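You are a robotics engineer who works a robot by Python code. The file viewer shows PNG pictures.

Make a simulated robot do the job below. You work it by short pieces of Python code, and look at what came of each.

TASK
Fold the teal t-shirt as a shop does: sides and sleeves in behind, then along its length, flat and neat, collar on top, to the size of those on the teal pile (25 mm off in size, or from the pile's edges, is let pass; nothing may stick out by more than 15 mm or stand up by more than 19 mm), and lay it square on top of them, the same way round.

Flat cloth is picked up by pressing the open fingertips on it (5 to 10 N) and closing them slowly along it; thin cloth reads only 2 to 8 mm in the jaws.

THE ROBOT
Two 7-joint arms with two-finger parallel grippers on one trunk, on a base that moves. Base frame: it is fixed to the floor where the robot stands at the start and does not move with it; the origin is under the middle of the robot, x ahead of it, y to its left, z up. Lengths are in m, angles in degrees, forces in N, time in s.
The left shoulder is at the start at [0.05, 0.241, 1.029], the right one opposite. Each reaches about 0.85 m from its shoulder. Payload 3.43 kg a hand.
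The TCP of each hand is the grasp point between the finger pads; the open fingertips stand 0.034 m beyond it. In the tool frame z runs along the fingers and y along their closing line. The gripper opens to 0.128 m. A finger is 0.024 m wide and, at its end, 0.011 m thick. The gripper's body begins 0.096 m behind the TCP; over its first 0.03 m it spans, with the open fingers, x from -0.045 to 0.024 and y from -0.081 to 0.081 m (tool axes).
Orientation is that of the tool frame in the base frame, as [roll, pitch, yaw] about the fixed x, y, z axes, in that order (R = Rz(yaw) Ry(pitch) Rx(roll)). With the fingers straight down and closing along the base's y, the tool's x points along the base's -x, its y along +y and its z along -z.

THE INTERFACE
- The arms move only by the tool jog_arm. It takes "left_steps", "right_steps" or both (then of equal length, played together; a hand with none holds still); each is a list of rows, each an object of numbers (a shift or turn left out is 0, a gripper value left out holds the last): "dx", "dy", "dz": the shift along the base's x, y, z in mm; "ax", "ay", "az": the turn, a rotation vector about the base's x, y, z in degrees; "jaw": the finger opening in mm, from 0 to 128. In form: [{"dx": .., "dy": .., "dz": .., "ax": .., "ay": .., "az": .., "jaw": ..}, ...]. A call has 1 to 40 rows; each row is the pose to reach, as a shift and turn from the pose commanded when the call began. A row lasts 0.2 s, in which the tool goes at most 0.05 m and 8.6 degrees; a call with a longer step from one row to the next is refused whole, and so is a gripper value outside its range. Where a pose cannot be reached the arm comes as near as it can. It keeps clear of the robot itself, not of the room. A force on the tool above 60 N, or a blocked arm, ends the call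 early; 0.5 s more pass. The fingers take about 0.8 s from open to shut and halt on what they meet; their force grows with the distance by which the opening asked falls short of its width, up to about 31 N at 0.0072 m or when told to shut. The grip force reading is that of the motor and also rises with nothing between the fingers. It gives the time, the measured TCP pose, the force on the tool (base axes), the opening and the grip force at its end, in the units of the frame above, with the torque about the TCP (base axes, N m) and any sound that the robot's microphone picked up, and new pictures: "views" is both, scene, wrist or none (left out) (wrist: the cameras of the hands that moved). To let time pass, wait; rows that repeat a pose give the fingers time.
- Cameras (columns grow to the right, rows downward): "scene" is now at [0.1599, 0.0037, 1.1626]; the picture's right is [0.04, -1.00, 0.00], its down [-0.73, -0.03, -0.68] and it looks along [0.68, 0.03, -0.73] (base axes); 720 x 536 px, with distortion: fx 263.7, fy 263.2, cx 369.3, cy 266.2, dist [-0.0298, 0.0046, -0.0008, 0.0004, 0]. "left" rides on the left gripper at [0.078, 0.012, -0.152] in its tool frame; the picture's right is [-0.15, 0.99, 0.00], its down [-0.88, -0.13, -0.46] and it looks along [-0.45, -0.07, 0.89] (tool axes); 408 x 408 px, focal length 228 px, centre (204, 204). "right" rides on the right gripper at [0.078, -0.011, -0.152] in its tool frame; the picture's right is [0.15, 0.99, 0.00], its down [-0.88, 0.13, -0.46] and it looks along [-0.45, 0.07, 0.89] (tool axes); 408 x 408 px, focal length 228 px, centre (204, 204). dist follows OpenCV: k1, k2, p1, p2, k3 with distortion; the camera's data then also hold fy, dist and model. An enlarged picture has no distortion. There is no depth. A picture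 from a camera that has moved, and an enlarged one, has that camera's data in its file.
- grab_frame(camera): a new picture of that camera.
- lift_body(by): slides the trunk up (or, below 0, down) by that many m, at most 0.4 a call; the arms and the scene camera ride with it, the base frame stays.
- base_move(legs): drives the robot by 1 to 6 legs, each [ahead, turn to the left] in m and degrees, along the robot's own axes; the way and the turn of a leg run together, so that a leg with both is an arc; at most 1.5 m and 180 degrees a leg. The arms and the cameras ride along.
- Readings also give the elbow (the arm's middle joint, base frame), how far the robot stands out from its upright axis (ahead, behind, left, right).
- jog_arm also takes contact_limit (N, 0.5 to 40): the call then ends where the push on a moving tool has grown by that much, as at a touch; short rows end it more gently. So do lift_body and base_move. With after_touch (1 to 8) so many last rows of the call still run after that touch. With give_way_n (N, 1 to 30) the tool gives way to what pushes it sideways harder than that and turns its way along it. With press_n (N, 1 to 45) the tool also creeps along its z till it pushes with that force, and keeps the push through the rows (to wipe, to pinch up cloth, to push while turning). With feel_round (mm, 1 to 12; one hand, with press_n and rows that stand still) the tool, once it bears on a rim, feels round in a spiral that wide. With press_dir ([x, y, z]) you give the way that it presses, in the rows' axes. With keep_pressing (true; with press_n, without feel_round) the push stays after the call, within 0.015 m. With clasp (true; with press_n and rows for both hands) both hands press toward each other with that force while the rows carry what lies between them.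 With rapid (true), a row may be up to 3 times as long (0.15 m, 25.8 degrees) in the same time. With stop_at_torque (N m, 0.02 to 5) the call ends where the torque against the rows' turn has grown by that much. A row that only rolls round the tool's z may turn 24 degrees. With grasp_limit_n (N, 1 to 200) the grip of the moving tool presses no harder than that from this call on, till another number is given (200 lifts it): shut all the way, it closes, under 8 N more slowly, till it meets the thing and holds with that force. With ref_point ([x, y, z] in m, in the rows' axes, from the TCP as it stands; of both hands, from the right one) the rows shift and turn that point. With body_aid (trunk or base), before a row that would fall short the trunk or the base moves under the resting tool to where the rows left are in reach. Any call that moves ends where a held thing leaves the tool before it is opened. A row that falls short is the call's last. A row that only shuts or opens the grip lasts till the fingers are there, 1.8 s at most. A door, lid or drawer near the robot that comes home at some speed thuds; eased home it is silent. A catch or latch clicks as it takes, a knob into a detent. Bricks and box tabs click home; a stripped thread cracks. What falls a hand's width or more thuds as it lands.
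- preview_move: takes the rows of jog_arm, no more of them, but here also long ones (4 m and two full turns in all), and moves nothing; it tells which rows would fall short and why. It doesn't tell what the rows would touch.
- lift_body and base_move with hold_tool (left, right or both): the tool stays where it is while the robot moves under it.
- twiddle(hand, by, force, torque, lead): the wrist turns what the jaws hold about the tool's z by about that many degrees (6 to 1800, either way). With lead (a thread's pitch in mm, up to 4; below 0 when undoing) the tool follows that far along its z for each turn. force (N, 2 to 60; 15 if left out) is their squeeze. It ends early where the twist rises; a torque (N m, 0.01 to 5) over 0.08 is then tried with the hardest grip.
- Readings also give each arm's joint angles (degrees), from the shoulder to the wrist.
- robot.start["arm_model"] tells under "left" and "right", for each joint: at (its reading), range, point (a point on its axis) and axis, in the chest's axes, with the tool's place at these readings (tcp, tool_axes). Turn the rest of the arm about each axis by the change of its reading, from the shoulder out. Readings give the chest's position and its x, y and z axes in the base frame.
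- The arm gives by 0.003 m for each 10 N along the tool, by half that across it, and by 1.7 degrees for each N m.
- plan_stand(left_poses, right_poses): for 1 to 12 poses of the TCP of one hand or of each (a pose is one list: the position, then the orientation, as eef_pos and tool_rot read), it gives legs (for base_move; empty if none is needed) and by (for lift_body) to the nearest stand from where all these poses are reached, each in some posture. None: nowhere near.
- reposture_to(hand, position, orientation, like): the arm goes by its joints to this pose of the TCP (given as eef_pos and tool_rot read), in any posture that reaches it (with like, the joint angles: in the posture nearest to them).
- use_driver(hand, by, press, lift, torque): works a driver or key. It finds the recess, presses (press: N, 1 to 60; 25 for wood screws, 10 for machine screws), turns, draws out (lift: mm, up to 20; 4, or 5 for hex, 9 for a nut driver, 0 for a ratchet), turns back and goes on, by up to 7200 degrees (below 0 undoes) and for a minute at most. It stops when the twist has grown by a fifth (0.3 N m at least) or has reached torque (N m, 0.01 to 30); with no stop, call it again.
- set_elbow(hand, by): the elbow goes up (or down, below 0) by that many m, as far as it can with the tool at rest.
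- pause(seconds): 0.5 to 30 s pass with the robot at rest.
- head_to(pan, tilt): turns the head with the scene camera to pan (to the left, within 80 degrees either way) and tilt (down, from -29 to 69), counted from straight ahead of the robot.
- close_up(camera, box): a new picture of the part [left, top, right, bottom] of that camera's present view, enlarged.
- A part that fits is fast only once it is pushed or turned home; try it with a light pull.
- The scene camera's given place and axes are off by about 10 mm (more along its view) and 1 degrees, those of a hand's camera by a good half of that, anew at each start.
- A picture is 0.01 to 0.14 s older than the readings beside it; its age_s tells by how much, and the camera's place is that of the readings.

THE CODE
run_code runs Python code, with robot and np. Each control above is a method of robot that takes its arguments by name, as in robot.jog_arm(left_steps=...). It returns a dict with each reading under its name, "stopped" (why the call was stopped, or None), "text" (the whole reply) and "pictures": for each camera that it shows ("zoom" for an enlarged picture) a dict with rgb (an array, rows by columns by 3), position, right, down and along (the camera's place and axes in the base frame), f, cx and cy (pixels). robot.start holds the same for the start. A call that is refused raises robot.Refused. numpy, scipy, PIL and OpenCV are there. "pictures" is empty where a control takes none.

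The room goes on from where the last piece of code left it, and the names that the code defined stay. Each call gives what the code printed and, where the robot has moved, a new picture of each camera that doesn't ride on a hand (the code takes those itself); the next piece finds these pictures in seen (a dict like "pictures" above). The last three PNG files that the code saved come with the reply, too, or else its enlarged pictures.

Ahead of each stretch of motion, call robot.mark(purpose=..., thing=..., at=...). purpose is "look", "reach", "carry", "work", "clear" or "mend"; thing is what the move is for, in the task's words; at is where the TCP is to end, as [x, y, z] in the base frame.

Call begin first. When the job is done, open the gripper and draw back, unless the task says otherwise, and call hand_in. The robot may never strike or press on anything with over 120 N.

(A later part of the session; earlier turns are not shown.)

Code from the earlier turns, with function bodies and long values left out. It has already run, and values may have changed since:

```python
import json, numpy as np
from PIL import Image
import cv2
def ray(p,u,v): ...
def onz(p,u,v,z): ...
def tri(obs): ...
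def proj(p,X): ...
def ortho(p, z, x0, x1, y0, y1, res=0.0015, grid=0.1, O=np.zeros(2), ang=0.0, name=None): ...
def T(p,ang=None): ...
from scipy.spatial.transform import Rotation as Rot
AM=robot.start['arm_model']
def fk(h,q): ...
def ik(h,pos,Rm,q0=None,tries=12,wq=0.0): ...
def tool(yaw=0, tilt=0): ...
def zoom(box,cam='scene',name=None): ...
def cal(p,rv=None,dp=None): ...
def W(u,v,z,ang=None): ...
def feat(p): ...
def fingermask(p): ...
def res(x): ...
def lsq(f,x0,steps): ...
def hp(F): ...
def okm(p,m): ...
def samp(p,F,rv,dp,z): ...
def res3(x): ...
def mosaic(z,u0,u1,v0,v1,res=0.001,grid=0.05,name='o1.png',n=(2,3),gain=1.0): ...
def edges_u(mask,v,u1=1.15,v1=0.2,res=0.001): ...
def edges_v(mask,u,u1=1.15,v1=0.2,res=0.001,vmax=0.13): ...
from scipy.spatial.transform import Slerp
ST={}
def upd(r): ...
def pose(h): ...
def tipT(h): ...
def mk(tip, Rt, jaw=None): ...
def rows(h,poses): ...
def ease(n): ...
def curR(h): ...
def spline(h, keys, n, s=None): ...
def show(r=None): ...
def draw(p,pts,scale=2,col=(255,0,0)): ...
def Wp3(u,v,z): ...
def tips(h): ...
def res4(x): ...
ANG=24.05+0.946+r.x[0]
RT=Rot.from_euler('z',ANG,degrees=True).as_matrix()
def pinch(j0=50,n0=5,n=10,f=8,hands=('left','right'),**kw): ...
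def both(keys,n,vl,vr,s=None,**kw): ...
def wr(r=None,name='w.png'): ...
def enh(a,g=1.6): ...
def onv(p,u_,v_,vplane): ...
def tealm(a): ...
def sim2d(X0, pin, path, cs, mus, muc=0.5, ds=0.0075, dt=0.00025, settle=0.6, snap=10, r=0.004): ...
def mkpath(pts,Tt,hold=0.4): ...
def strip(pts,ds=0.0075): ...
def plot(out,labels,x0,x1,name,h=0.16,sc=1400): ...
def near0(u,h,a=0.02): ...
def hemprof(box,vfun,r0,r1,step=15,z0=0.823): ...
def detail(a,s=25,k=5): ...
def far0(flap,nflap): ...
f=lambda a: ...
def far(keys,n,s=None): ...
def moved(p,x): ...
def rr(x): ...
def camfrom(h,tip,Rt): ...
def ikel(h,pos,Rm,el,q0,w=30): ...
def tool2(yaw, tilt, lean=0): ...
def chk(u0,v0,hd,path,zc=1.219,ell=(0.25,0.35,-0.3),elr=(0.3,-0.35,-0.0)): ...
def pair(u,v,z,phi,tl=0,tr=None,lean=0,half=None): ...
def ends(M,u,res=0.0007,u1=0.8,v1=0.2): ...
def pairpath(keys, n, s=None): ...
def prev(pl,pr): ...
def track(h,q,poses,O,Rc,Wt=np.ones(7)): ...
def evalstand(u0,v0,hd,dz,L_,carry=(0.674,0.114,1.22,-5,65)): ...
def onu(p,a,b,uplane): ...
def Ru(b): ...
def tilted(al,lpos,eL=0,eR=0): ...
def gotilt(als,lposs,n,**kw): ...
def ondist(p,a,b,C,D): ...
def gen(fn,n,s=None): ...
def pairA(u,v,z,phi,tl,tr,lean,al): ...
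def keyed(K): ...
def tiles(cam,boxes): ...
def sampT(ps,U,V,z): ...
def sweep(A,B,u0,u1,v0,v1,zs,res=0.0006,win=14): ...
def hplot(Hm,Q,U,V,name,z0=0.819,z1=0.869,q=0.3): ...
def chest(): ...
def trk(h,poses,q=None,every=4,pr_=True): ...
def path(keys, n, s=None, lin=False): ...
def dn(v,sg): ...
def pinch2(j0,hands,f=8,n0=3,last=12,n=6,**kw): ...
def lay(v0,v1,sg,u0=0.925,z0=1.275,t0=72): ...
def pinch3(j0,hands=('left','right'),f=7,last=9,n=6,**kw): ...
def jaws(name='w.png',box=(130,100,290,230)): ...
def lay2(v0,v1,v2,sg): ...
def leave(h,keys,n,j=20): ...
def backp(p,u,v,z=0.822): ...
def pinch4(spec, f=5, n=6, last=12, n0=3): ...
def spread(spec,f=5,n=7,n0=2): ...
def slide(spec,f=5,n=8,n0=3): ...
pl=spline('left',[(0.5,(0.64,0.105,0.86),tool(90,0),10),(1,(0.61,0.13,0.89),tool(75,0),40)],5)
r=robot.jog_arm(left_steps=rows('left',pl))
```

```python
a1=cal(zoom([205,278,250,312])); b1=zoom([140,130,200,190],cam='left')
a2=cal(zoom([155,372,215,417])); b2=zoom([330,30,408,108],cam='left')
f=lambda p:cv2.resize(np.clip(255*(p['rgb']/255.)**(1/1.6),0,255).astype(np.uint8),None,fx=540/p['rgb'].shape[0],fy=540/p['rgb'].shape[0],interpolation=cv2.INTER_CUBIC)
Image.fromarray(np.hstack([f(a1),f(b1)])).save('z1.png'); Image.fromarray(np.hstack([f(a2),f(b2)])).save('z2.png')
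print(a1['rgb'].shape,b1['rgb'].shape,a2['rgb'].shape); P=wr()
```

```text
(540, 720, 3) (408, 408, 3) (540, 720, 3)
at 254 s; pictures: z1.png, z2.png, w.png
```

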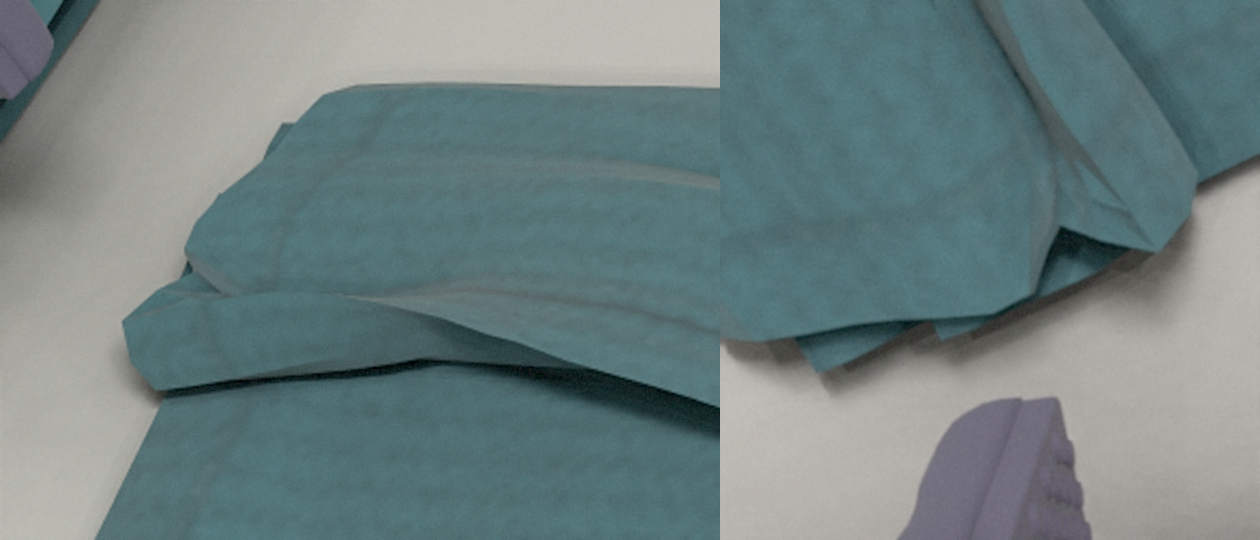

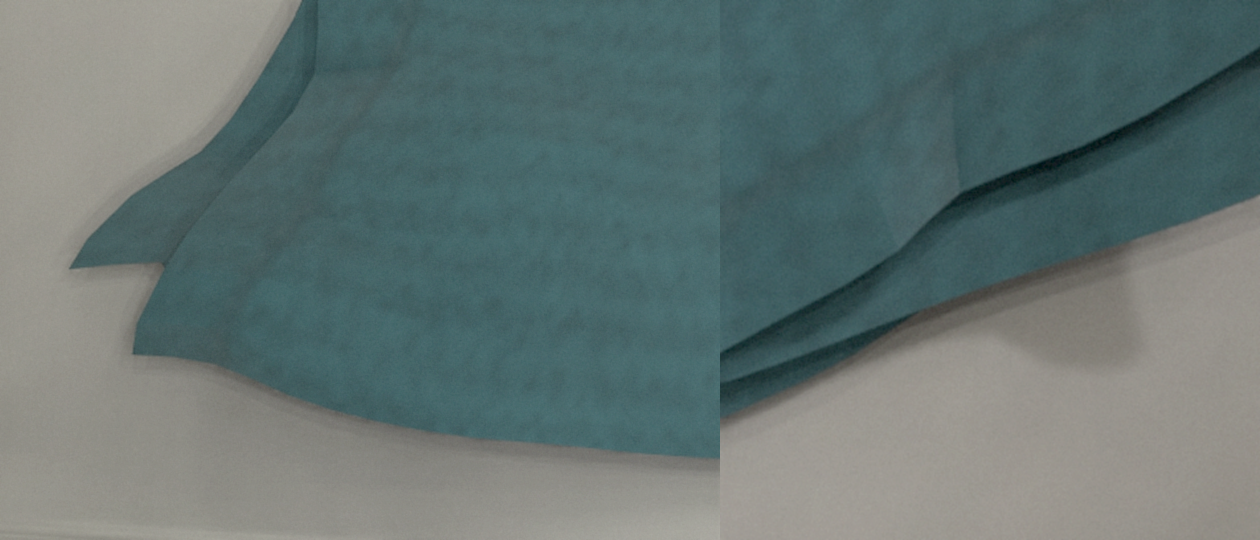

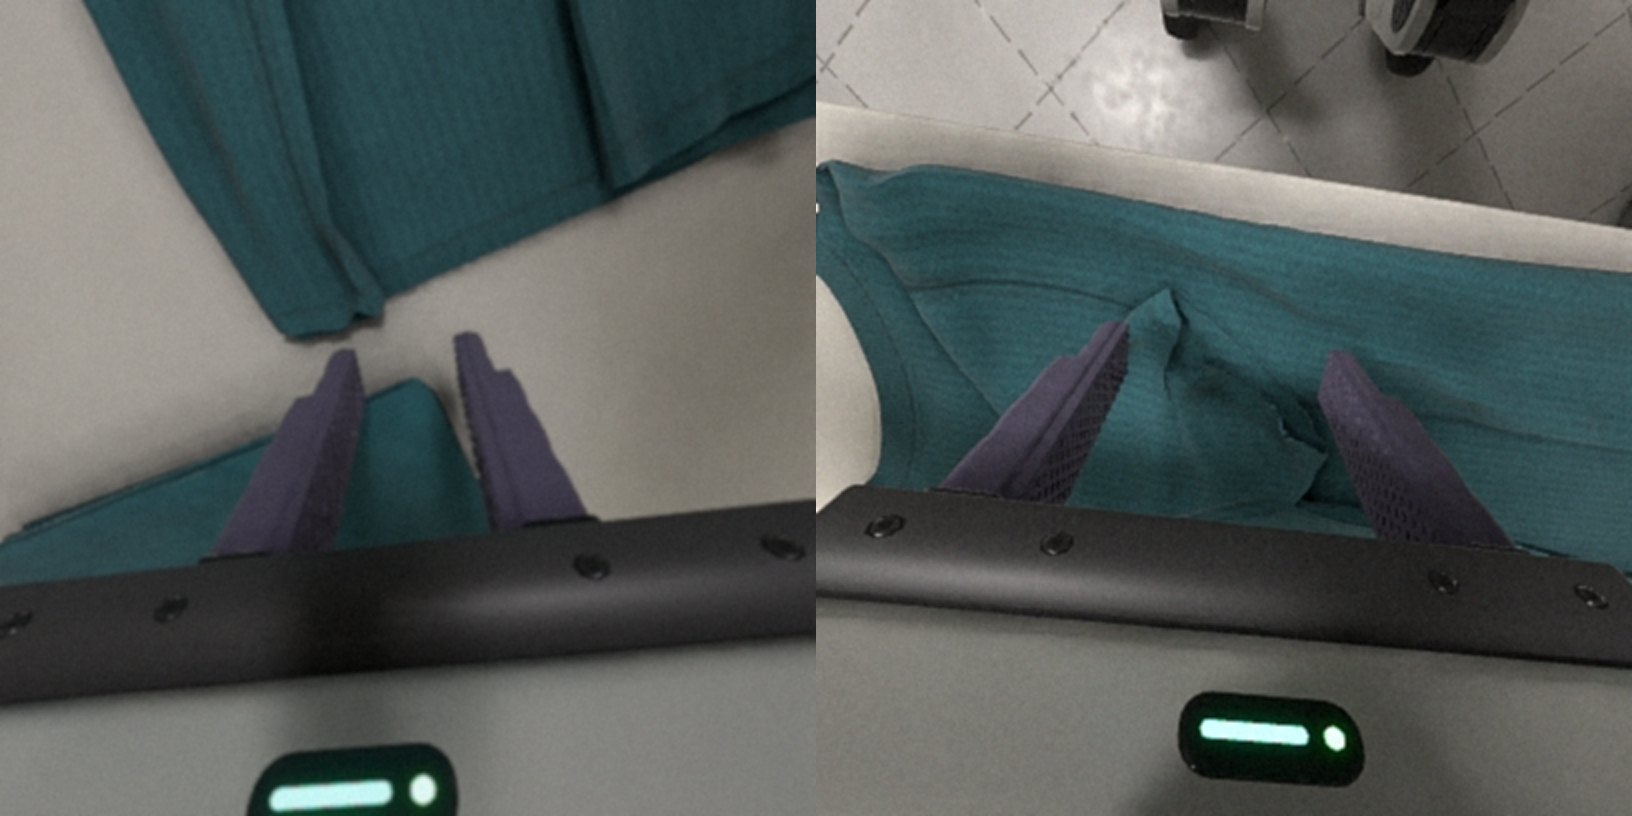

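```python
k=408/540
for nm,a,b in [('J top',(125,323),(440,250)),('J front',(160,390),(476,183)),('hump',(186,252),(312,292)),('valley',(195,275),(340,228)),('body hem',(283,124),(102,372))]:
    X,e=tri([(a1,a[0],a[1]),(b1,b[0]*k,b[1]*k)]); print(nm,T(X).round(3),e)
print(AM['right']['range']); 
for h in('left','right'): print(np.round(fk(h,ST[h+'_joint angles'])[2],3).tolist())
```

```text
J top [0.621 0.112 0.841] [0.0001, 0.0001]
J front [0.615 0.109 0.831] [0.0003, 0.0003]
hump [0.637 0.112 0.837] [0.0, 0.0]
valley [0.63  0.105 0.842] [0.0001, 0.0001]
body hem [0.667 0.112 0.832] [0.0003, 0.0003]
[[-66.0, 170.0], [-23.0, 147.0], [-147.0, 147.0], [2.0, 144.0], [-164.0, 164.0], [-115.0, 115.0], [-172.0, 172.0]]
[[0.05, 0.177, 0.0], [0.05, 0.241, 0.0], [0.094, 0.319, -0.026], [0.214, 0.491, -0.085], [0.31, 0.47, -0.081], [0.497, 0.39, -0.062], [0.497, 0.39, -0.117]]
[[0.05, -0.177, 0.0], [0.05, -0.241, 0.0], [0.13, -0.289, -0.005], [0.325, -0.383, -0.021], [0.343, -0.288, -0.037], [0.337, -0.086, -0.064], [0.337, -0.086, -0.119]]
at 254 s; pictures: none, as the robot has not moved
```

```python
AX=np.array([0.116,-0.264])
def frame(u,v,hd,z=1.2185):
    return RT@np.array([u,v,z]),Rot.from_euler('z',ANG+hd,degrees=True).as_matrix()
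def hemp(s,tl=15,tr=8,ll=0,lr=0):
    v=np.interp(s,[0,1],[0.071,-0.487]); z=np.interp(s,[0,0.47,0.55,1],[0.827,1.075,1.078,0.846])
    un=np.interp(s,[0,1],[0.445,0.441]); uf=np.interp(s,[0,1],[0.648,0.636])
    return mk((un,v,z),tool2(0,tl,ll)),mk((uf,v,z),tool2(0,tr,lr))
def feas(h,P_,hd,q0,st=AX):
    O,Rc=frame(st[0],st[1],hd); e,q=ik(h,Rc.T@(P_[0]-O),Rc.T@P_[1],q0,tries=1); return e,q
qs={'left':[70,20,-70,90,-100,90,-120.],'right':[85,20,-95,70,-100,80,-110.]}
for s_ in (0,0.15,0.3,0.5,0.7,0.85,1.0):
    out=[]
    for k,h in enumerate(('left','right')):
        ok=[]
        for hd in range(-45,70,5):
            e,q=feas(h,hemp(s_)[k],hd,qs[h])
            if e<1 and q[3]>20 and q[1]>-18: ok.append(hd)
        out.append((h,(min(ok),max(ok)) if ok else None))
    print(s_,out)
```

```text
0 [('left', (-10, 65)), ('right', (35, 65))]
0.15 [('left', (5, 65)), ('right', (20, 65))]
0.3 [('left', (5, 65)), ('right', (5, 65))]
0.5 [('left', (-15, 45)), ('right', (-5, 65))]
0.7 [('left', (-35, 20)), ('right', (-20, 65))]
0.85 [('left', (-45, 0)), ('right', (-30, 60))]
1.0 [('left', (-45, -15)), ('right', (-35, 65))]
at 254 s; pictures: none, as the robot has not moved
```

```python
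def basepose():
    x,y,hd=ST['robot x, y, heading']; c=T(np.array([x,y,0])); return c[0],c[1],hd-ANG
print(basepose())
def emu(P_,st):
    # pose as the present stand would have to take it to equal that pose from stand st=(u,v,hd)
    u0,v0,h0=basepose(); Rz=Rot.from_euler('z',h0-st[2],degrees=True).as_matrix()
    p=Rz@(P_[0]-RT@np.array([st[0],st[1],0]))+RT@np.array([u0,v0,0]); return (p,Rz@P_[1],P_[2])
def pv(seq):
    pl=[emu(a,st) for a,b,st in seq]; pr=[emu(b,st) for a,b,st in seq]
    print(robot.preview_move(left_steps=rows('left',pl),right_steps=rows('right',pr))['text'])
    return pl,pr
def hp(s,tl,tr,ll,lr,hd): return hemp(s,tl,tr,ll,lr)+((AX[0],AX[1],hd),)
seq=[(mk((0.50,0.13,0.89),tool(30,10)),mk((0.60,-0.12,0.91),tool(20,8)),(AX[0],AX[1],40)),
     (mk((0.445,0.09,0.88),tool(0,12)),mk((0.648,0.09,0.88),tool(0,10)),(AX[0],AX[1],40)),
     (mk((0.445,0.09,0.826),tool(0,12)),mk((0.648,0.09,0.826),tool(0,10)),(AX[0],AX[1],40)),
     hp(0.15,10,10,0,3,40),hp(0.3,6,8,-3,8,40),hp(0.47,3,8,-5,15,40),hp(0.47,3,8,-5,15,25),hp(0.47,3,8,-5,15,10),hp(0.47,3,8,-5,15,-5),hp(0.47,3,8,-5,15,-20),
     hp(0.7,3,6,-3,12,-20),hp(0.85,3,5,-2,8,-20),hp(1,3,4,0,5,-20),
     (mk((0.441,-0.575,0.84),tool2(0,3,-14)),mk((0.636,-0.575,0.84),tool2(0,4,0)),(AX[0],AX[1],-20))]
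pl,pr=pv(seq)
def dense(P0,Ps,n=5):
    out=[]
    for P_ in Ps:
        sl=Slerp([0,1],Rot.from_matrix([P0[1],P_[1]]))
        out+=[(P0[0]+(P_[0]-P0[0])*t,sl(t).as_matrix(),None) for t in np.linspace(0,1,n+1)[1:]]; P0=P_
    return out
trk('left',dense(pose('left'),pl),every=5); trk('right',dense(pose('right'),pr),every=5)
```

```text
(np.float64(0.11728257193007532), np.float64(-0.2629695767982804), np.float64(0.509060617259518))
right hand would fall short: row 10, 11 (row 10: the arm would meet the robot's body; short by 0.043 m and 5.0 degrees; another posture of the arm reaches the last pose; with body_aid the robot looks for a place from which the rows are in reach)
  left [  69.   19.  -71.   81. -114.   89. -134.] [0.45 0.06 1.12] 0.0
  left [  67.   28.  -75.  101. -115.   87. -151.] [0.43 0.11 1.11] 0.0
  left [  62.   27.  -78.   97. -120.   81. -153.] [0.42 0.1  1.09] 0.0
  left [  69.   15.  -76.  105. -115.   96. -136.] [0.45 0.04 1.11] 0.0
  left [  76.    1.  -70.  101. -105.  105. -126.] [ 0.47 -0.03  1.15] 0.0
  left [  86.  -16.  -63.   89.  -96.  112. -117.] [ 0.46 -0.12  1.2 ] 0.0
  left [  84.   -1.  -61.  102.  -92.  114. -104.] [ 0.47 -0.05  1.2 ] 0.0
  left [ 84.  15. -59. 115. -86. 114. -91.] [0.47 0.04 1.2 ] 0.0
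  left [ 83.  31. -55. 127. -79. 114. -79.] [0.44 0.12 1.2 ] 0.0
  left [ 82.  48. -48. 139. -70. 114. -67.] [0.38 0.2  1.2 ] 0.0
  left [ 78.  24. -68. 126. -93. 109. -62.] [0.45 0.09 1.16] 0.0
  left [  73.   11.  -79.  109. -107.  102.  -65.] [0.46 0.02 1.13] 0.0
  left [  69.   -4.  -86.   84. -114.   94.  -73.] [ 0.45 -0.06  1.11] 0.0
  left [  66.   -9.  -85.   77. -121.   79.  -76.] [ 0.44 -0.09  1.1 ] 0.0
  left [  66.   -9.  -85.   77. -121.   79.  -76.] [ 0.44 -0.09  1.1 ] 0.0
  right [  91.   42.  -99.  107. -100.   84.  -94.] [ 0.41 -0.7   1.22] 0.0
  right [ 85.  -2. -96.  38. -98.  80. -99.] [ 0.48 -0.47  1.19] 0.0
  right [  79.   -5.  -98.   30. -100.   75. -102.] [ 0.47 -0.46  1.16] 0.0
  right [  89.   26.  -97.   81. -100.   81.  -84.] [ 0.46 -0.62  1.21] 0.0
  right [ 96.  46. -92. 103. -94.  84. -84.] [ 0.4  -0.71  1.24] 0.0
  right [104.  68. -84. 117. -84.  89. -92.] [ 0.3  -0.78  1.25] 0.0
  right [102.  45. -85. 102. -85.  86. -97.] [ 0.4  -0.71  1.27] 0.0
  right [ 101.   22.  -85.   85.  -84.   84. -107.] [ 0.46 -0.6   1.28] 0.0
  right [ 101.   -1.  -84.   64.  -82.   83. -119.] [ 0.47 -0.48  1.28] 0.0
  right [ 110.  -20. -102.   39.  -58.   75. -133.] [ 0.43 -0.38  1.31] 0.0501
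  right [ 105.   -6. -107.   59.  -62.   70. -140.] [ 0.46 -0.45  1.29] 0.0
  right [ 100.    1. -113.   63.  -66.   66. -144.] [ 0.48 -0.49  1.26] 0.0
  right [  93.    6. -118.   60.  -70.   62. -152.] [ 0.48 -0.52  1.22] 0.0
  right [  93.   12. -121.   58.  -72.   63. -158.] [ 0.48 -0.55  1.22] 0.0
  right [  93.   12. -121.   58.  -72.   63. -158.] [ 0.48 -0.55  1.22] 0.0
at 254 s; pictures: scene
```

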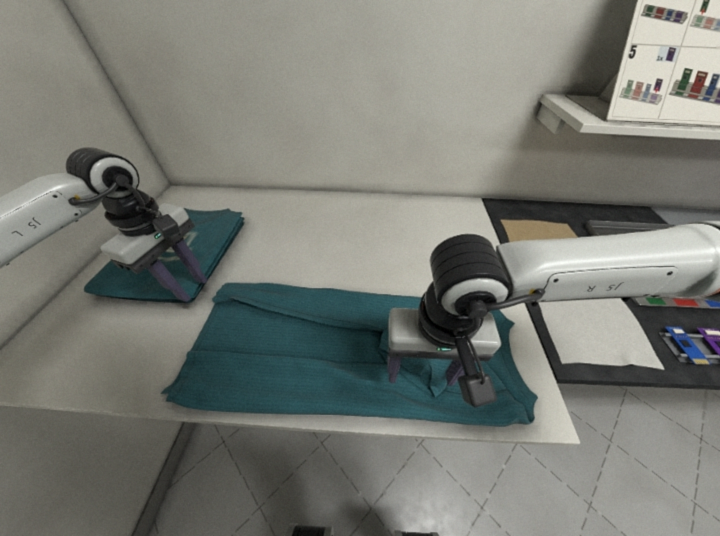

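```python
H0,H1=39,-12
seq=[(mk((0.50,0.13,0.89),tool(30,10)),mk((0.60,-0.12,0.91),tool(20,8)),(AX[0],AX[1],H0)),
     (mk((0.445,0.09,0.88),tool(0,12)),mk((0.648,0.09,0.88),tool(0,12)),(AX[0],AX[1],H0)),
     (mk((0.445,0.09,0.826),tool(0,12)),mk((0.648,0.09,0.826),tool(0,12)),(AX[0],AX[1],H0)),
     hp(0.15,11,12,-3,5,H0),hp(0.3,9,11,-8,12,H0),hp(0.52,6,10,-15,24,H0),hp(0.52,6,10,-15,24,25),hp(0.52,6,10,-15,24,10),hp(0.52,6,10,-15,24,0),hp(0.52,6,10,-15,24,H1),
     hp(0.7,5,7,-10,18,H1),hp(0.85,4,5,-8,11,H1),hp(1,3,4,-6,5,H1),
     (mk((0.441,-0.575,0.84),tool2(0,3,-22)),mk((0.636,-0.575,0.84),tool2(0,4,0)),(AX[0],AX[1],H1))]
pl,pr=pv(seq)
trk('left',dense(pose('left'),pl),every=5); trk('right',dense(pose('right'),pr),every=5)
```

```text
every row is in reach
  left [  69.   21.  -70.   82. -114.   89. -133.] [0.44 0.07 1.12] 0.0
  left [  67.   29.  -75.  102. -115.   87. -151.] [0.42 0.11 1.11] 0.0
  left [  62.   29.  -78.   99. -120.   81. -152.] [0.41 0.11 1.09] 0.0
  left [  68.   19.  -74.  107. -114.   93. -137.] [0.44 0.06 1.11] 0.0
  left [  74.    7.  -68.  106. -104.  101. -127.] [ 0.46 -0.    1.14] 0.0
  left [  82.  -12.  -62.   95.  -95.  104. -116.] [ 0.46 -0.1   1.19] 0.0
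  left [  79.    1.  -58.  107.  -94.  107. -104.] [ 0.47 -0.03  1.17] 0.0
  left [ 77.  14. -53. 120. -92. 111. -92.] [0.46 0.04 1.16] 0.0
  left [ 75.  24. -48. 128. -88. 113. -83.] [0.45 0.09 1.15] 0.0
  left [ 72.  36. -41. 138. -82. 114. -73.] [0.41 0.15 1.15] 0.0
  left [  70.   18.  -62.  126. -103.  111.  -70.] [0.45 0.06 1.13] 0.0
  left [  66.    6.  -74.  109. -116.  103.  -73.] [ 0.45 -0.01  1.1 ] 0.0
  left [  63.   -9.  -82.   84. -122.   93.  -80.] [ 0.44 -0.09  1.08] 0.0
  left [  59.  -12.  -81.   78. -129.   75.  -83.] [ 0.42 -0.1   1.07] 0.0
  left [  59.  -12.  -81.   78. -129.   75.  -83.] [ 0.42 -0.1   1.07] 0.0
  right [ 91.  41. -99. 106. -99.  84. -95.] [ 0.42 -0.69  1.22] 0.0
  right [  85.   -3.  -97.   38. -100.   80.  -98.] [ 0.47 -0.46  1.19] 0.0
  right [  79.   -7.  -98.   30. -101.   75. -101.] [ 0.47 -0.45  1.16] 0.0
  right [  89.   26.  -97.   84. -103.   79.  -82.] [ 0.46 -0.62  1.21] 0.0
  right [ 96.  48. -92. 107. -98.  80. -82.] [ 0.39 -0.72  1.24] 0.0
  right [103.  80. -83. 124. -84.  80. -98.] [ 0.24 -0.81  1.24] 0.0
  right [ 101.   58.  -84.  112.  -84.   76. -102.] [ 0.35 -0.75  1.26] 0.0
  right [ 100.   34.  -84.   96.  -83.   74. -109.] [ 0.43 -0.66  1.26] 0.0
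  right [  99.   19.  -84.   84.  -81.   74. -116.] [ 0.46 -0.59  1.27] 0.0
  right [  98.    1.  -83.   68.  -79.   75. -127.] [ 0.47 -0.49  1.27] 0.0
  right [  93.   13.  -88.   75.  -81.   75. -131.] [ 0.48 -0.55  1.24] 0.0
  right [  89.   19.  -94.   76.  -86.   74. -136.] [ 0.47 -0.58  1.21] 0.0
  right [  83.   24.  -99.   73.  -91.   71. -143.] [ 0.46 -0.61  1.18] 0.0
  right [  84.   30. -101.   71.  -93.   72. -149.] [ 0.45 -0.64  1.19] 0.0
  right [  84.   30. -101.   71.  -93.   72. -149.] [ 0.45 -0.64  1.19] 0.0
at 254 s; pictures: scene
```

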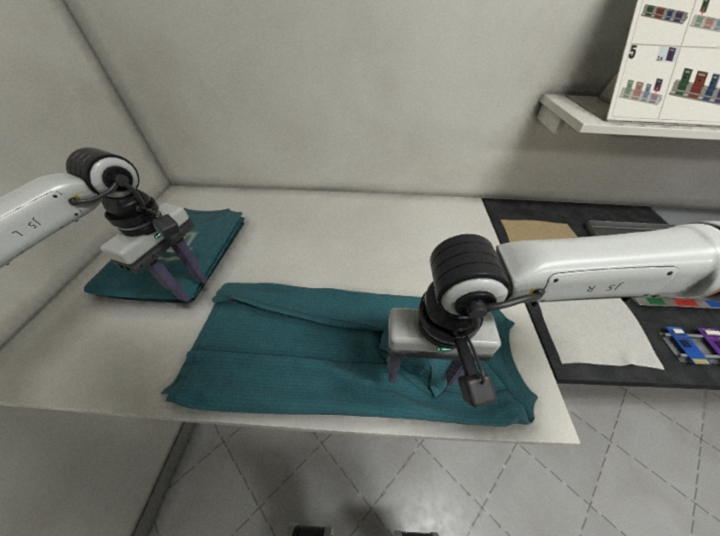

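```python
u0,v0,h0=basepose(); st=(u0,v0,H0)
e=emu(mk((0.648,0.075,0.885),tool(0,12)),st); eR=RT.T@e[1]; et=T(e[0]+0.034*e[1][:,2]); print(et.round(3))
pl=spline('left',[(1,(0.447,0.095,0.885),tool(8,12),46)],13)
pr=spline('right',[(0.3,(0.53,-0.347,0.905),tool(-10,3),70),(1,et,eR,46)],13)
robot.mark(purpose='reach',thing='teal t-shirt, hem',at=[float(x) for x in mk((0.445,0.09,0.826),tool(0,12))[0]])
if prev(pl,pr):
    r=robot.jog_arm(left_steps=rows('left',pl),right_steps=rows('right',pr)); show(r)
    z1=cal(zoom([365,290,545,430],name='z1.png'))
    r=robot.base_move(legs=[[0,float(H0-h0)]],hold_tool='left'); show(r); print(basepose())
    P=wr()
```

```text
[ 0.743 -0.329  0.885]
every row is in reach
max step 0.028 6.5
stopped: None
left tip [0.4464 0.0948 0.885 ] z [ 0.21 -0.   -0.98] F [-0.4 -1.6 -2.3] open 0.0451 grip 0.0 elbow [0.17 0.29 1.22] [43.5, 92.9, -60.8, 136.6, -110.3, 68.2, -123.8]
right tip [ 0.7431 -0.3286  0.8851] z [ 0.16 -0.13 -0.98] F [ 0.1  6.  -0.6] open 0.0511 grip 0.0 elbow [ 0.48 -0.49  1.19] [86.2, 1.9, -97.9, 47.0, -99.2, 80.4, -93.6]
t 257.3 chest [ 0.116 -0.264  1.216]
stopped: None
left tip [0.4467 0.0953 0.8844] z [ 0.21 -0.   -0.98] F [-0.8  0.2 -4.1] open 0.0451 grip 0.0 elbow [0.12 0.22 1.1 ] [63.1, 28.2, -68.6, 101.5, -117.4, 90.9, -145.0]
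right tip [0.6472 0.0761 0.8852] z [ 0.21  0.   -0.98] F [-2.8  4.7  0.5] open 0.0458 grip 0.0 elbow [ 0.54 -0.22  1.19] [86.2, 1.8, -98.0, 46.9, -99.3, 80.4, -93.8]
t 263.5 chest [ 0.116 -0.264  1.216]
(np.float64(0.11823194385373698), np.float64(-0.2649567086385374), np.float64(38.90906061725951))
at 263 s; pictures: scene, z1.png, w.png
```

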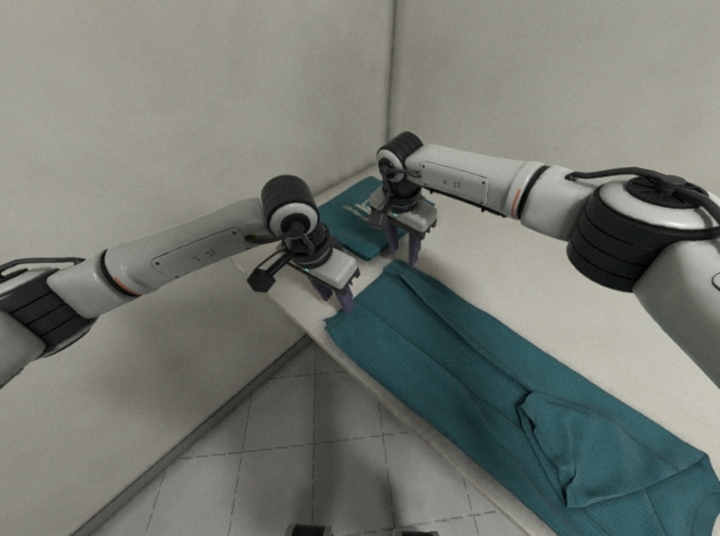

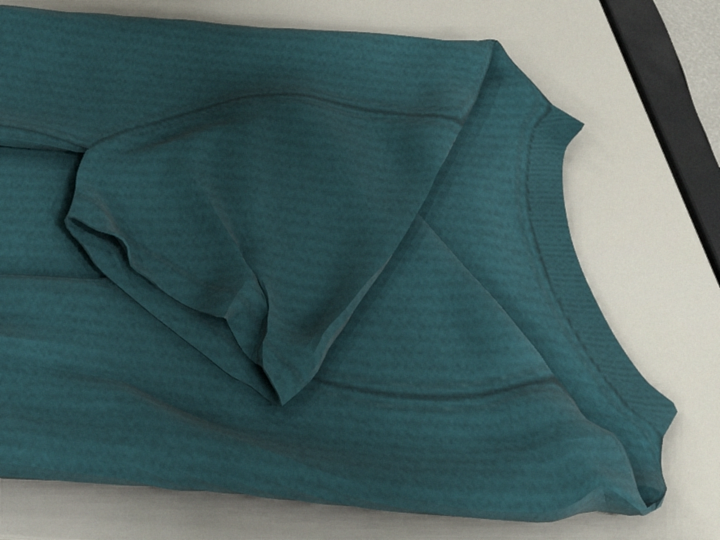

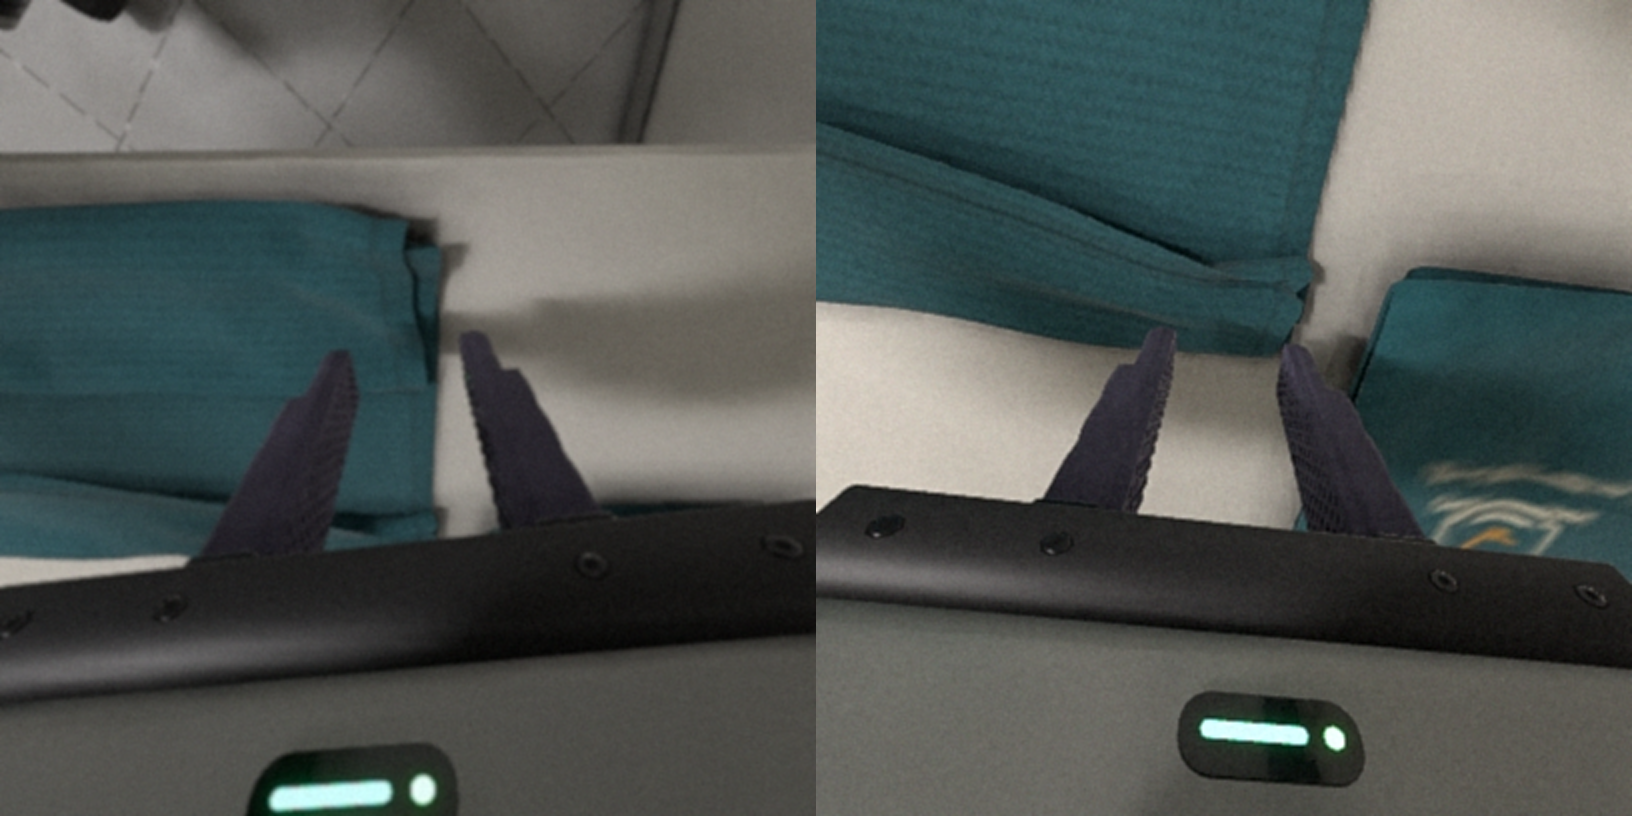

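```python
zl=zoom([140,80,270,215],cam='left'); zr=zoom([150,95,290,215],cam='right')
a=ortho(zl,0.826,0.38,0.52,0.03,0.15,res=0.00025,grid=0.02,ang=ANG); b=ortho(zr,0.826,0.57,0.71,0.03,0.15,res=0.00025,grid=0.02,ang=ANG)
Image.fromarray(np.clip(255*(np.hstack([a,b])/255.)**(1/1.4),0,255).astype(np.uint8)).save('o2.png')
raw=mosaic(0.826,0.36,0.72,-0.62,0.18,res=0.0007,gain=1.5,n=(2,4),grid=0.05)
```

```text
at 263 s; pictures: o2.png, o1.png
```

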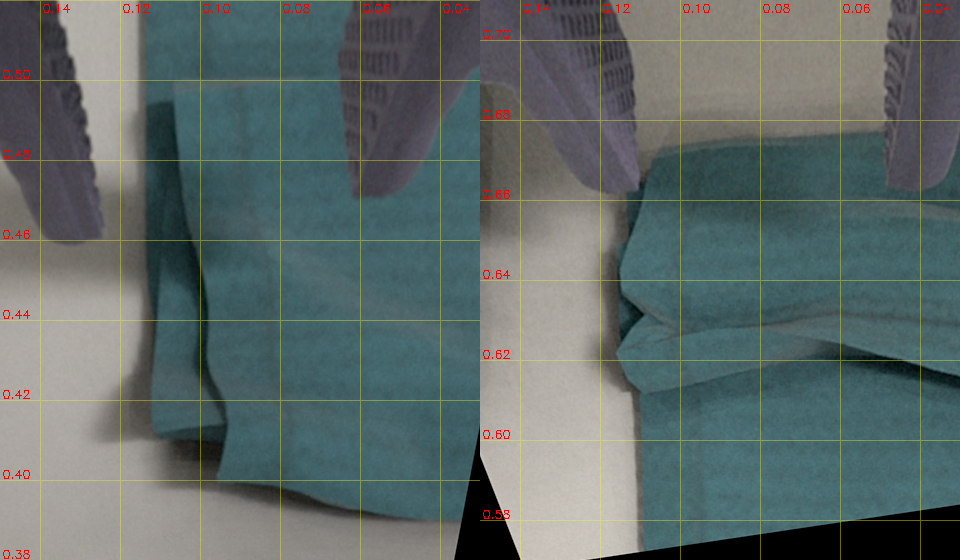

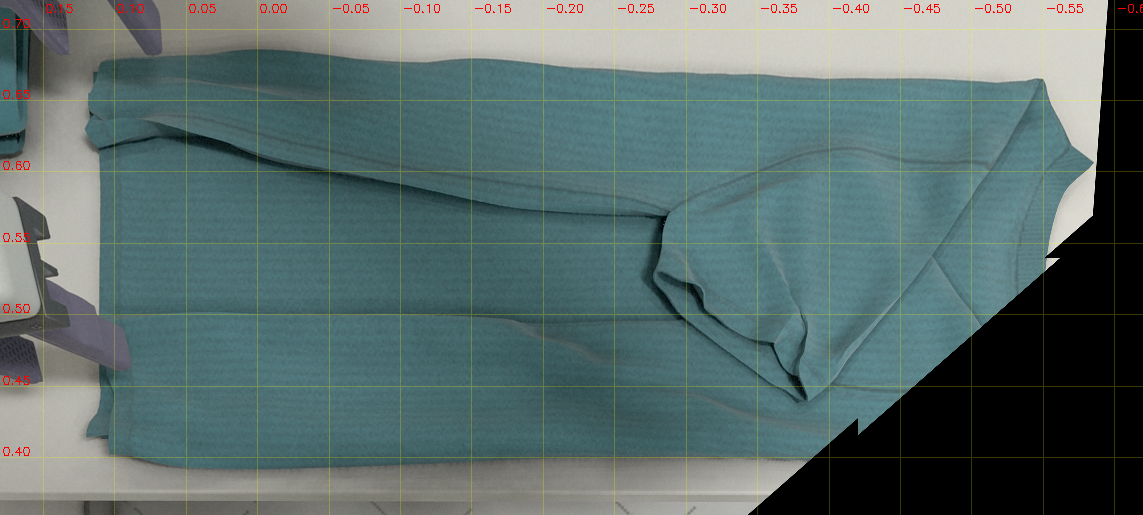

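```python
pl=spline('left',[(1,(0.452,0.076,0.829),tool2(0,11,-1),44)],5); pr=spline('right',[(1,(0.650,0.084,0.829),tool2(0,12,0),44)],5)
if prev(pl,pr):
    r=robot.jog_arm(left_steps=rows('left',pl),right_steps=rows('right',pr)); show(r)
    r=pinch4({'left':(44,(0,-0.018,0)),'right':(44,(0,-0.018,0))},f=6,last=14)
    jaws(box=(120,80,300,220))
```

```text
every row is in reach
max step 0.015 2.0
stopped: None
left tip [0.4515 0.0756 0.8291] z [ 0.19 -0.02 -0.98] F [-1.1  0.9 -3.2] open 0.0423 grip 0.1 elbow [0.13 0.2  1.08] [59.8, 25.6, -73.8, 97.3, -120.8, 84.7, -152.5]
right tip [0.6503 0.0841 0.8288] z [ 0.21 -0.   -0.98] F [-3.   4.7 -0.4] open 0.043 grip 0.4 elbow [ 0.52 -0.2   1.16] [80.2, -3.8, -99.6, 35.3, -100.6, 74.9, -98.2]
t 265.4 chest [ 0.116 -0.264  1.216]
stopped: None
left tip [0.4527 0.0588 0.8254] z [ 0.2  -0.02 -0.98] F [-0.3  2.8  4.9] open 0.0066 grip 12.0 elbow [0.13 0.2  1.07] [59.3, 24.0, -74.9, 98.1, -122.4, 84.8, -149.8]
right tip [0.6493 0.0676 0.8269] z [ 0.21  0.   -0.98] F [-3.9  5.3  6.1] open 0.0077 grip 17.2 elbow [ 0.54 -0.22  1.16] [80.7, 1.7, -100.4, 45.1, -101.6, 74.6, -93.9]
t 268.0 chest [ 0.115 -0.264  1.216]
at 268 s; pictures: scene, w.png
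```

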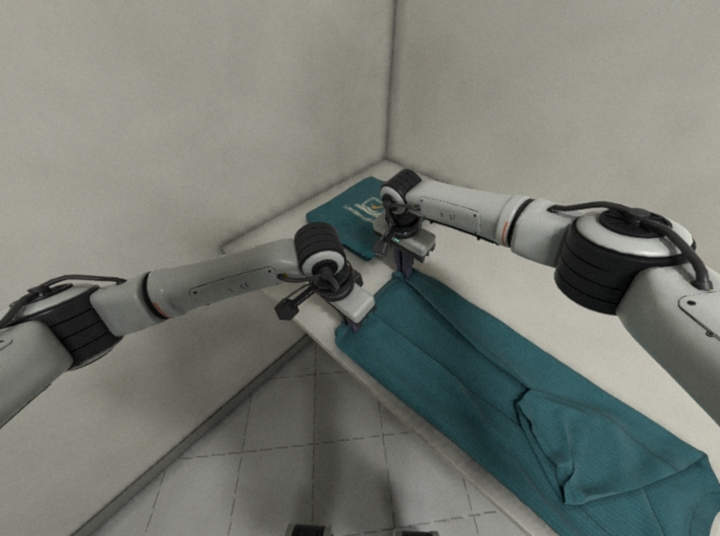

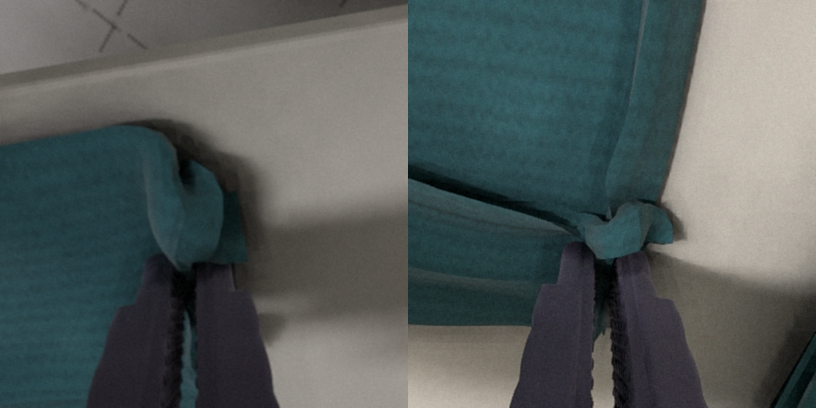

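```python
pl=spline('left',[(0.12,(0.4525,0.035,0.865),tool2(0,11,-2),None),(0.55,(0.451,-0.085,0.972),tool2(0,9,-8),None),(1,(0.449,-0.215,1.068),tool2(0,6,-15),None)],18)
pr=spline('right',[(0.12,(0.649,0.043,0.867),tool2(0,12,3),None),(0.55,(0.647,-0.082,0.978),tool2(0,11,12),None),(1,(0.644,-0.217,1.077),tool2(0,10,24),None)],18)
if prev(pl,pr):
    robot.mark(purpose='work',thing='teal t-shirt, length fold',at=[float(x) for x in mk((0.447,-0.48,0.845),tool(0,3))[0]])
    r=robot.jog_arm(left_steps=rows('left',pl),right_steps=rows('right',pr)); show(r)
    P=wr()
```

```text
every row is in reach
max step 0.028 1.8
stopped: None
left tip [ 0.448  -0.2157  1.0632] z [ 0.09 -0.26 -0.96] F [-1.8  2.1 -4.2] open 0.0059 grip 9.5 elbow [0.28 0.09 1.21] [88.0, -8.8, -68.8, 94.1, -88.5, 95.8, -117.0]
right tip [ 0.6445 -0.2182  1.0726] z [ 0.15  0.4  -0.9 ] F [-1.8  5.6 -1.5] open 0.0073 grip 16.0 elbow [ 0.55 -0.61  1.24] [103.1, 80.3, -83.4, 123.0, -83.5, 80.3, -98.7]
t 272.1 chest [ 0.116 -0.264  1.216]
at 272 s; pictures: scene, w.png
```

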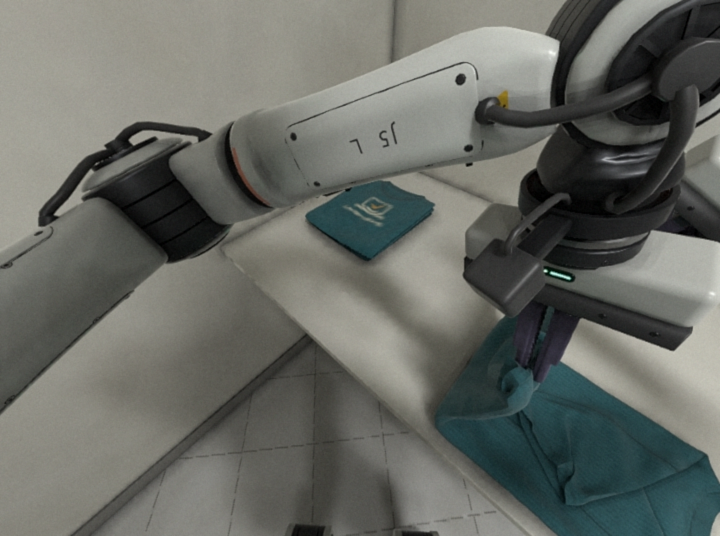

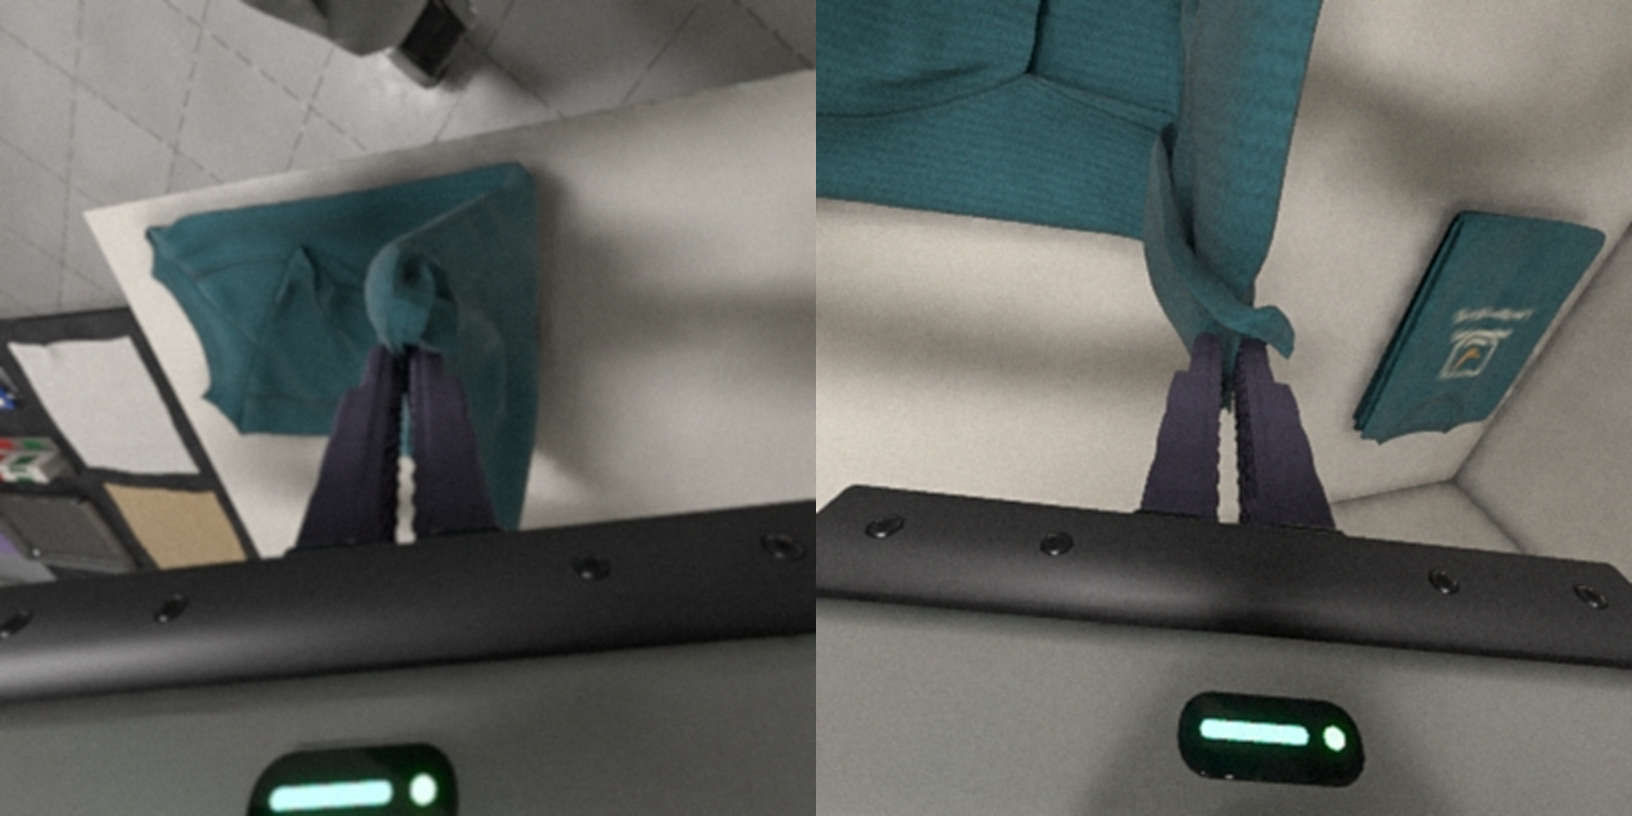

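```python
u0,v0,h0=basepose()
r=robot.base_move(legs=[[0,float(H1-h0)]],hold_tool='both'); show(r); print(basepose())
P=wr()
```

```text
stopped: None
left tip [ 0.4479 -0.2136  1.0637] z [ 0.1  -0.26 -0.96] F [ 1.1  0.8 -3.5] open 0.0059 grip 9.5 elbow [0.48 0.12 1.2 ] [81.9, 45.9, -54.2, 137.8, -80.3, 100.5, -77.4]
right tip [ 0.6443 -0.2149  1.0725] z [ 0.15  0.41 -0.9 ] F [ 0.1 -0.5 -1.9] open 0.0073 grip 16.9 elbow [ 0.42 -0.56  1.26] [98.1, 1.0, -82.5, 67.4, -79.3, 75.0, -126.7]
t 281.1 chest [ 0.116 -0.264  1.216]
(np.float64(0.1154713223602027), np.float64(-0.26543521565984074), np.float64(-11.690939382740481))
at 281 s; pictures: scene, w.png
```

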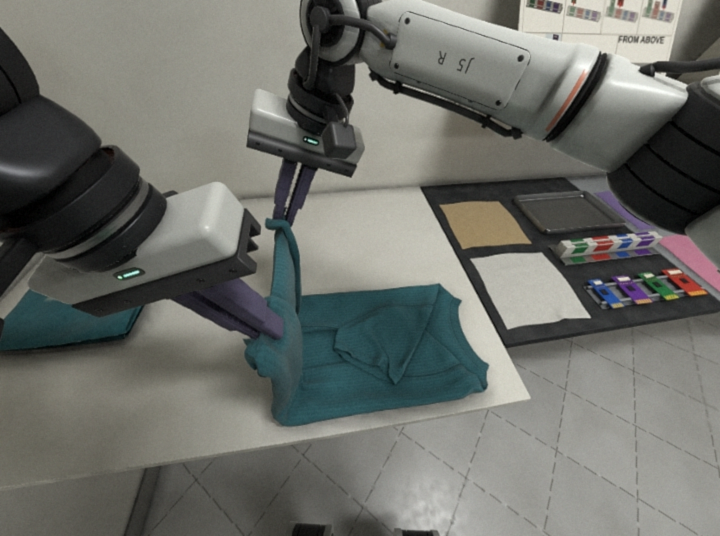

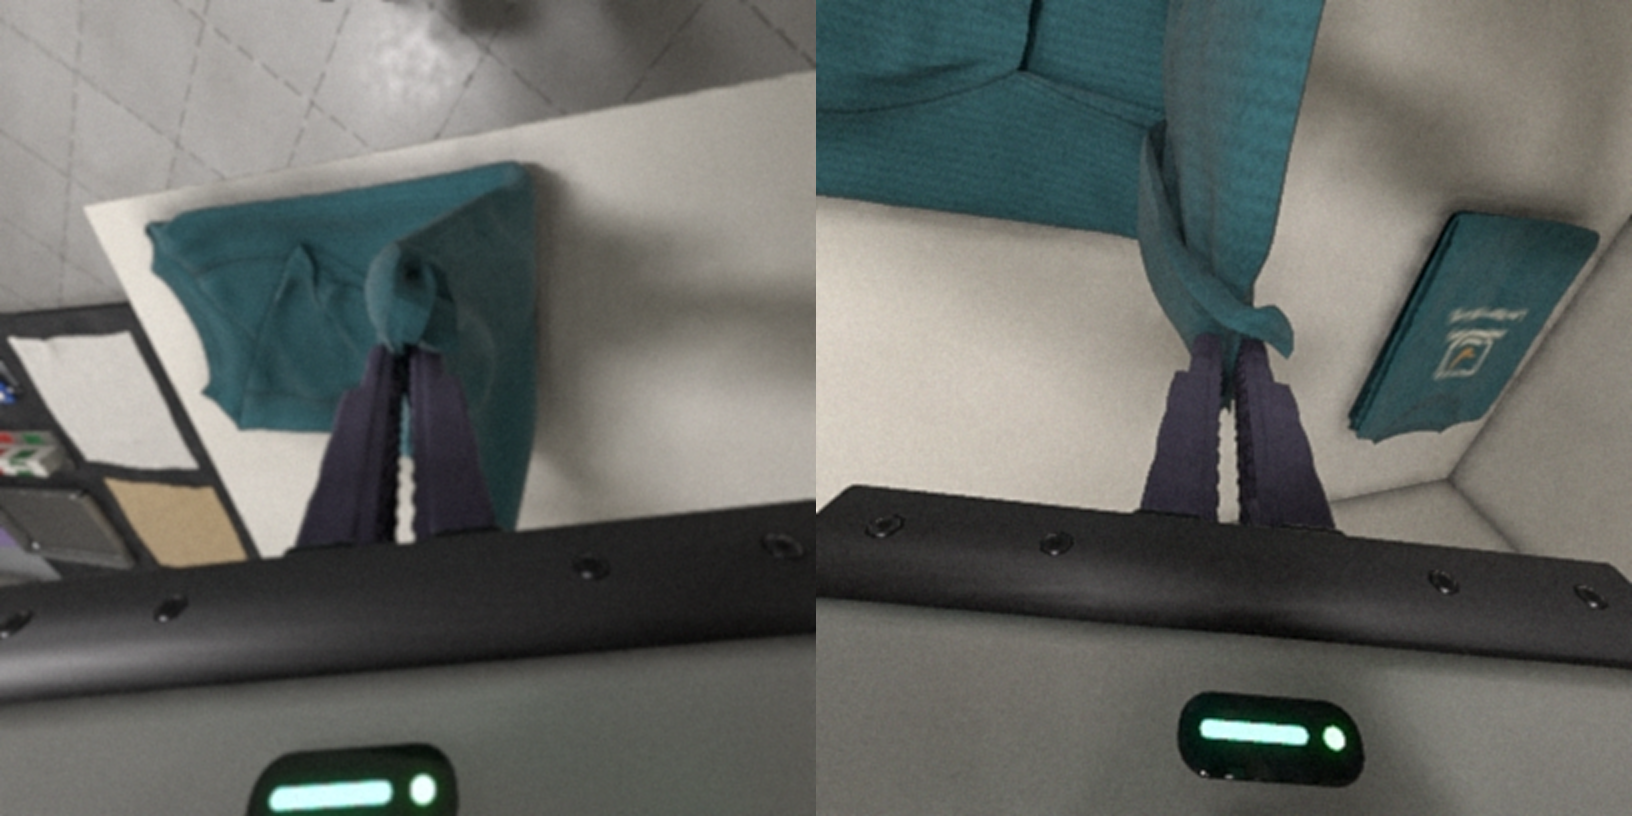

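```python
pl=spline('left',[(0.5,(0.448,-0.342,0.963),tool2(0,5,-10),None),(1,(0.448,-0.464,0.858),tool2(0,3,-6),None)],18)
pr=spline('right',[(0.5,(0.642,-0.346,0.969),tool2(0,7,15),None),(1,(0.639,-0.471,0.860),tool2(0,4,8),None)],18)
if prev(pl,pr):
    r=robot.jog_arm(left_steps=rows('left',pl),right_steps=rows('right',pr)); show(r)
    P=wr()
raw=mosaic(0.835,0.36,0.72,-0.62,-0.14,res=0.0005,gain=1.5,n=(2,3),grid=0.05)
```

```text
every row is in reach
max step 0.023 1.3
stopped: None
left tip [ 0.4478 -0.4638  0.8575] z [ 0.05 -0.1  -0.99] F [ 1.5  0.8 -1.9] open 0.0063 grip 10.2 elbow [ 0.49 -0.14  1.12] [71.1, -4.7, -88.1, 88.9, -113.3, 88.0, -75.8]
right tip [ 0.6392 -0.4714  0.8603] z [ 0.07  0.14 -0.99] F [ 0.8 -1.7 -0.4] open 0.0073 grip 15.7 elbow [ 0.38 -0.68  1.18] [83.0, 24.7, -95.3, 73.9, -89.6, 72.3, -143.2]
t 285.4 chest [ 0.116 -0.264  1.216]
at 285 s; pictures: scene, w.png, o1.png
```

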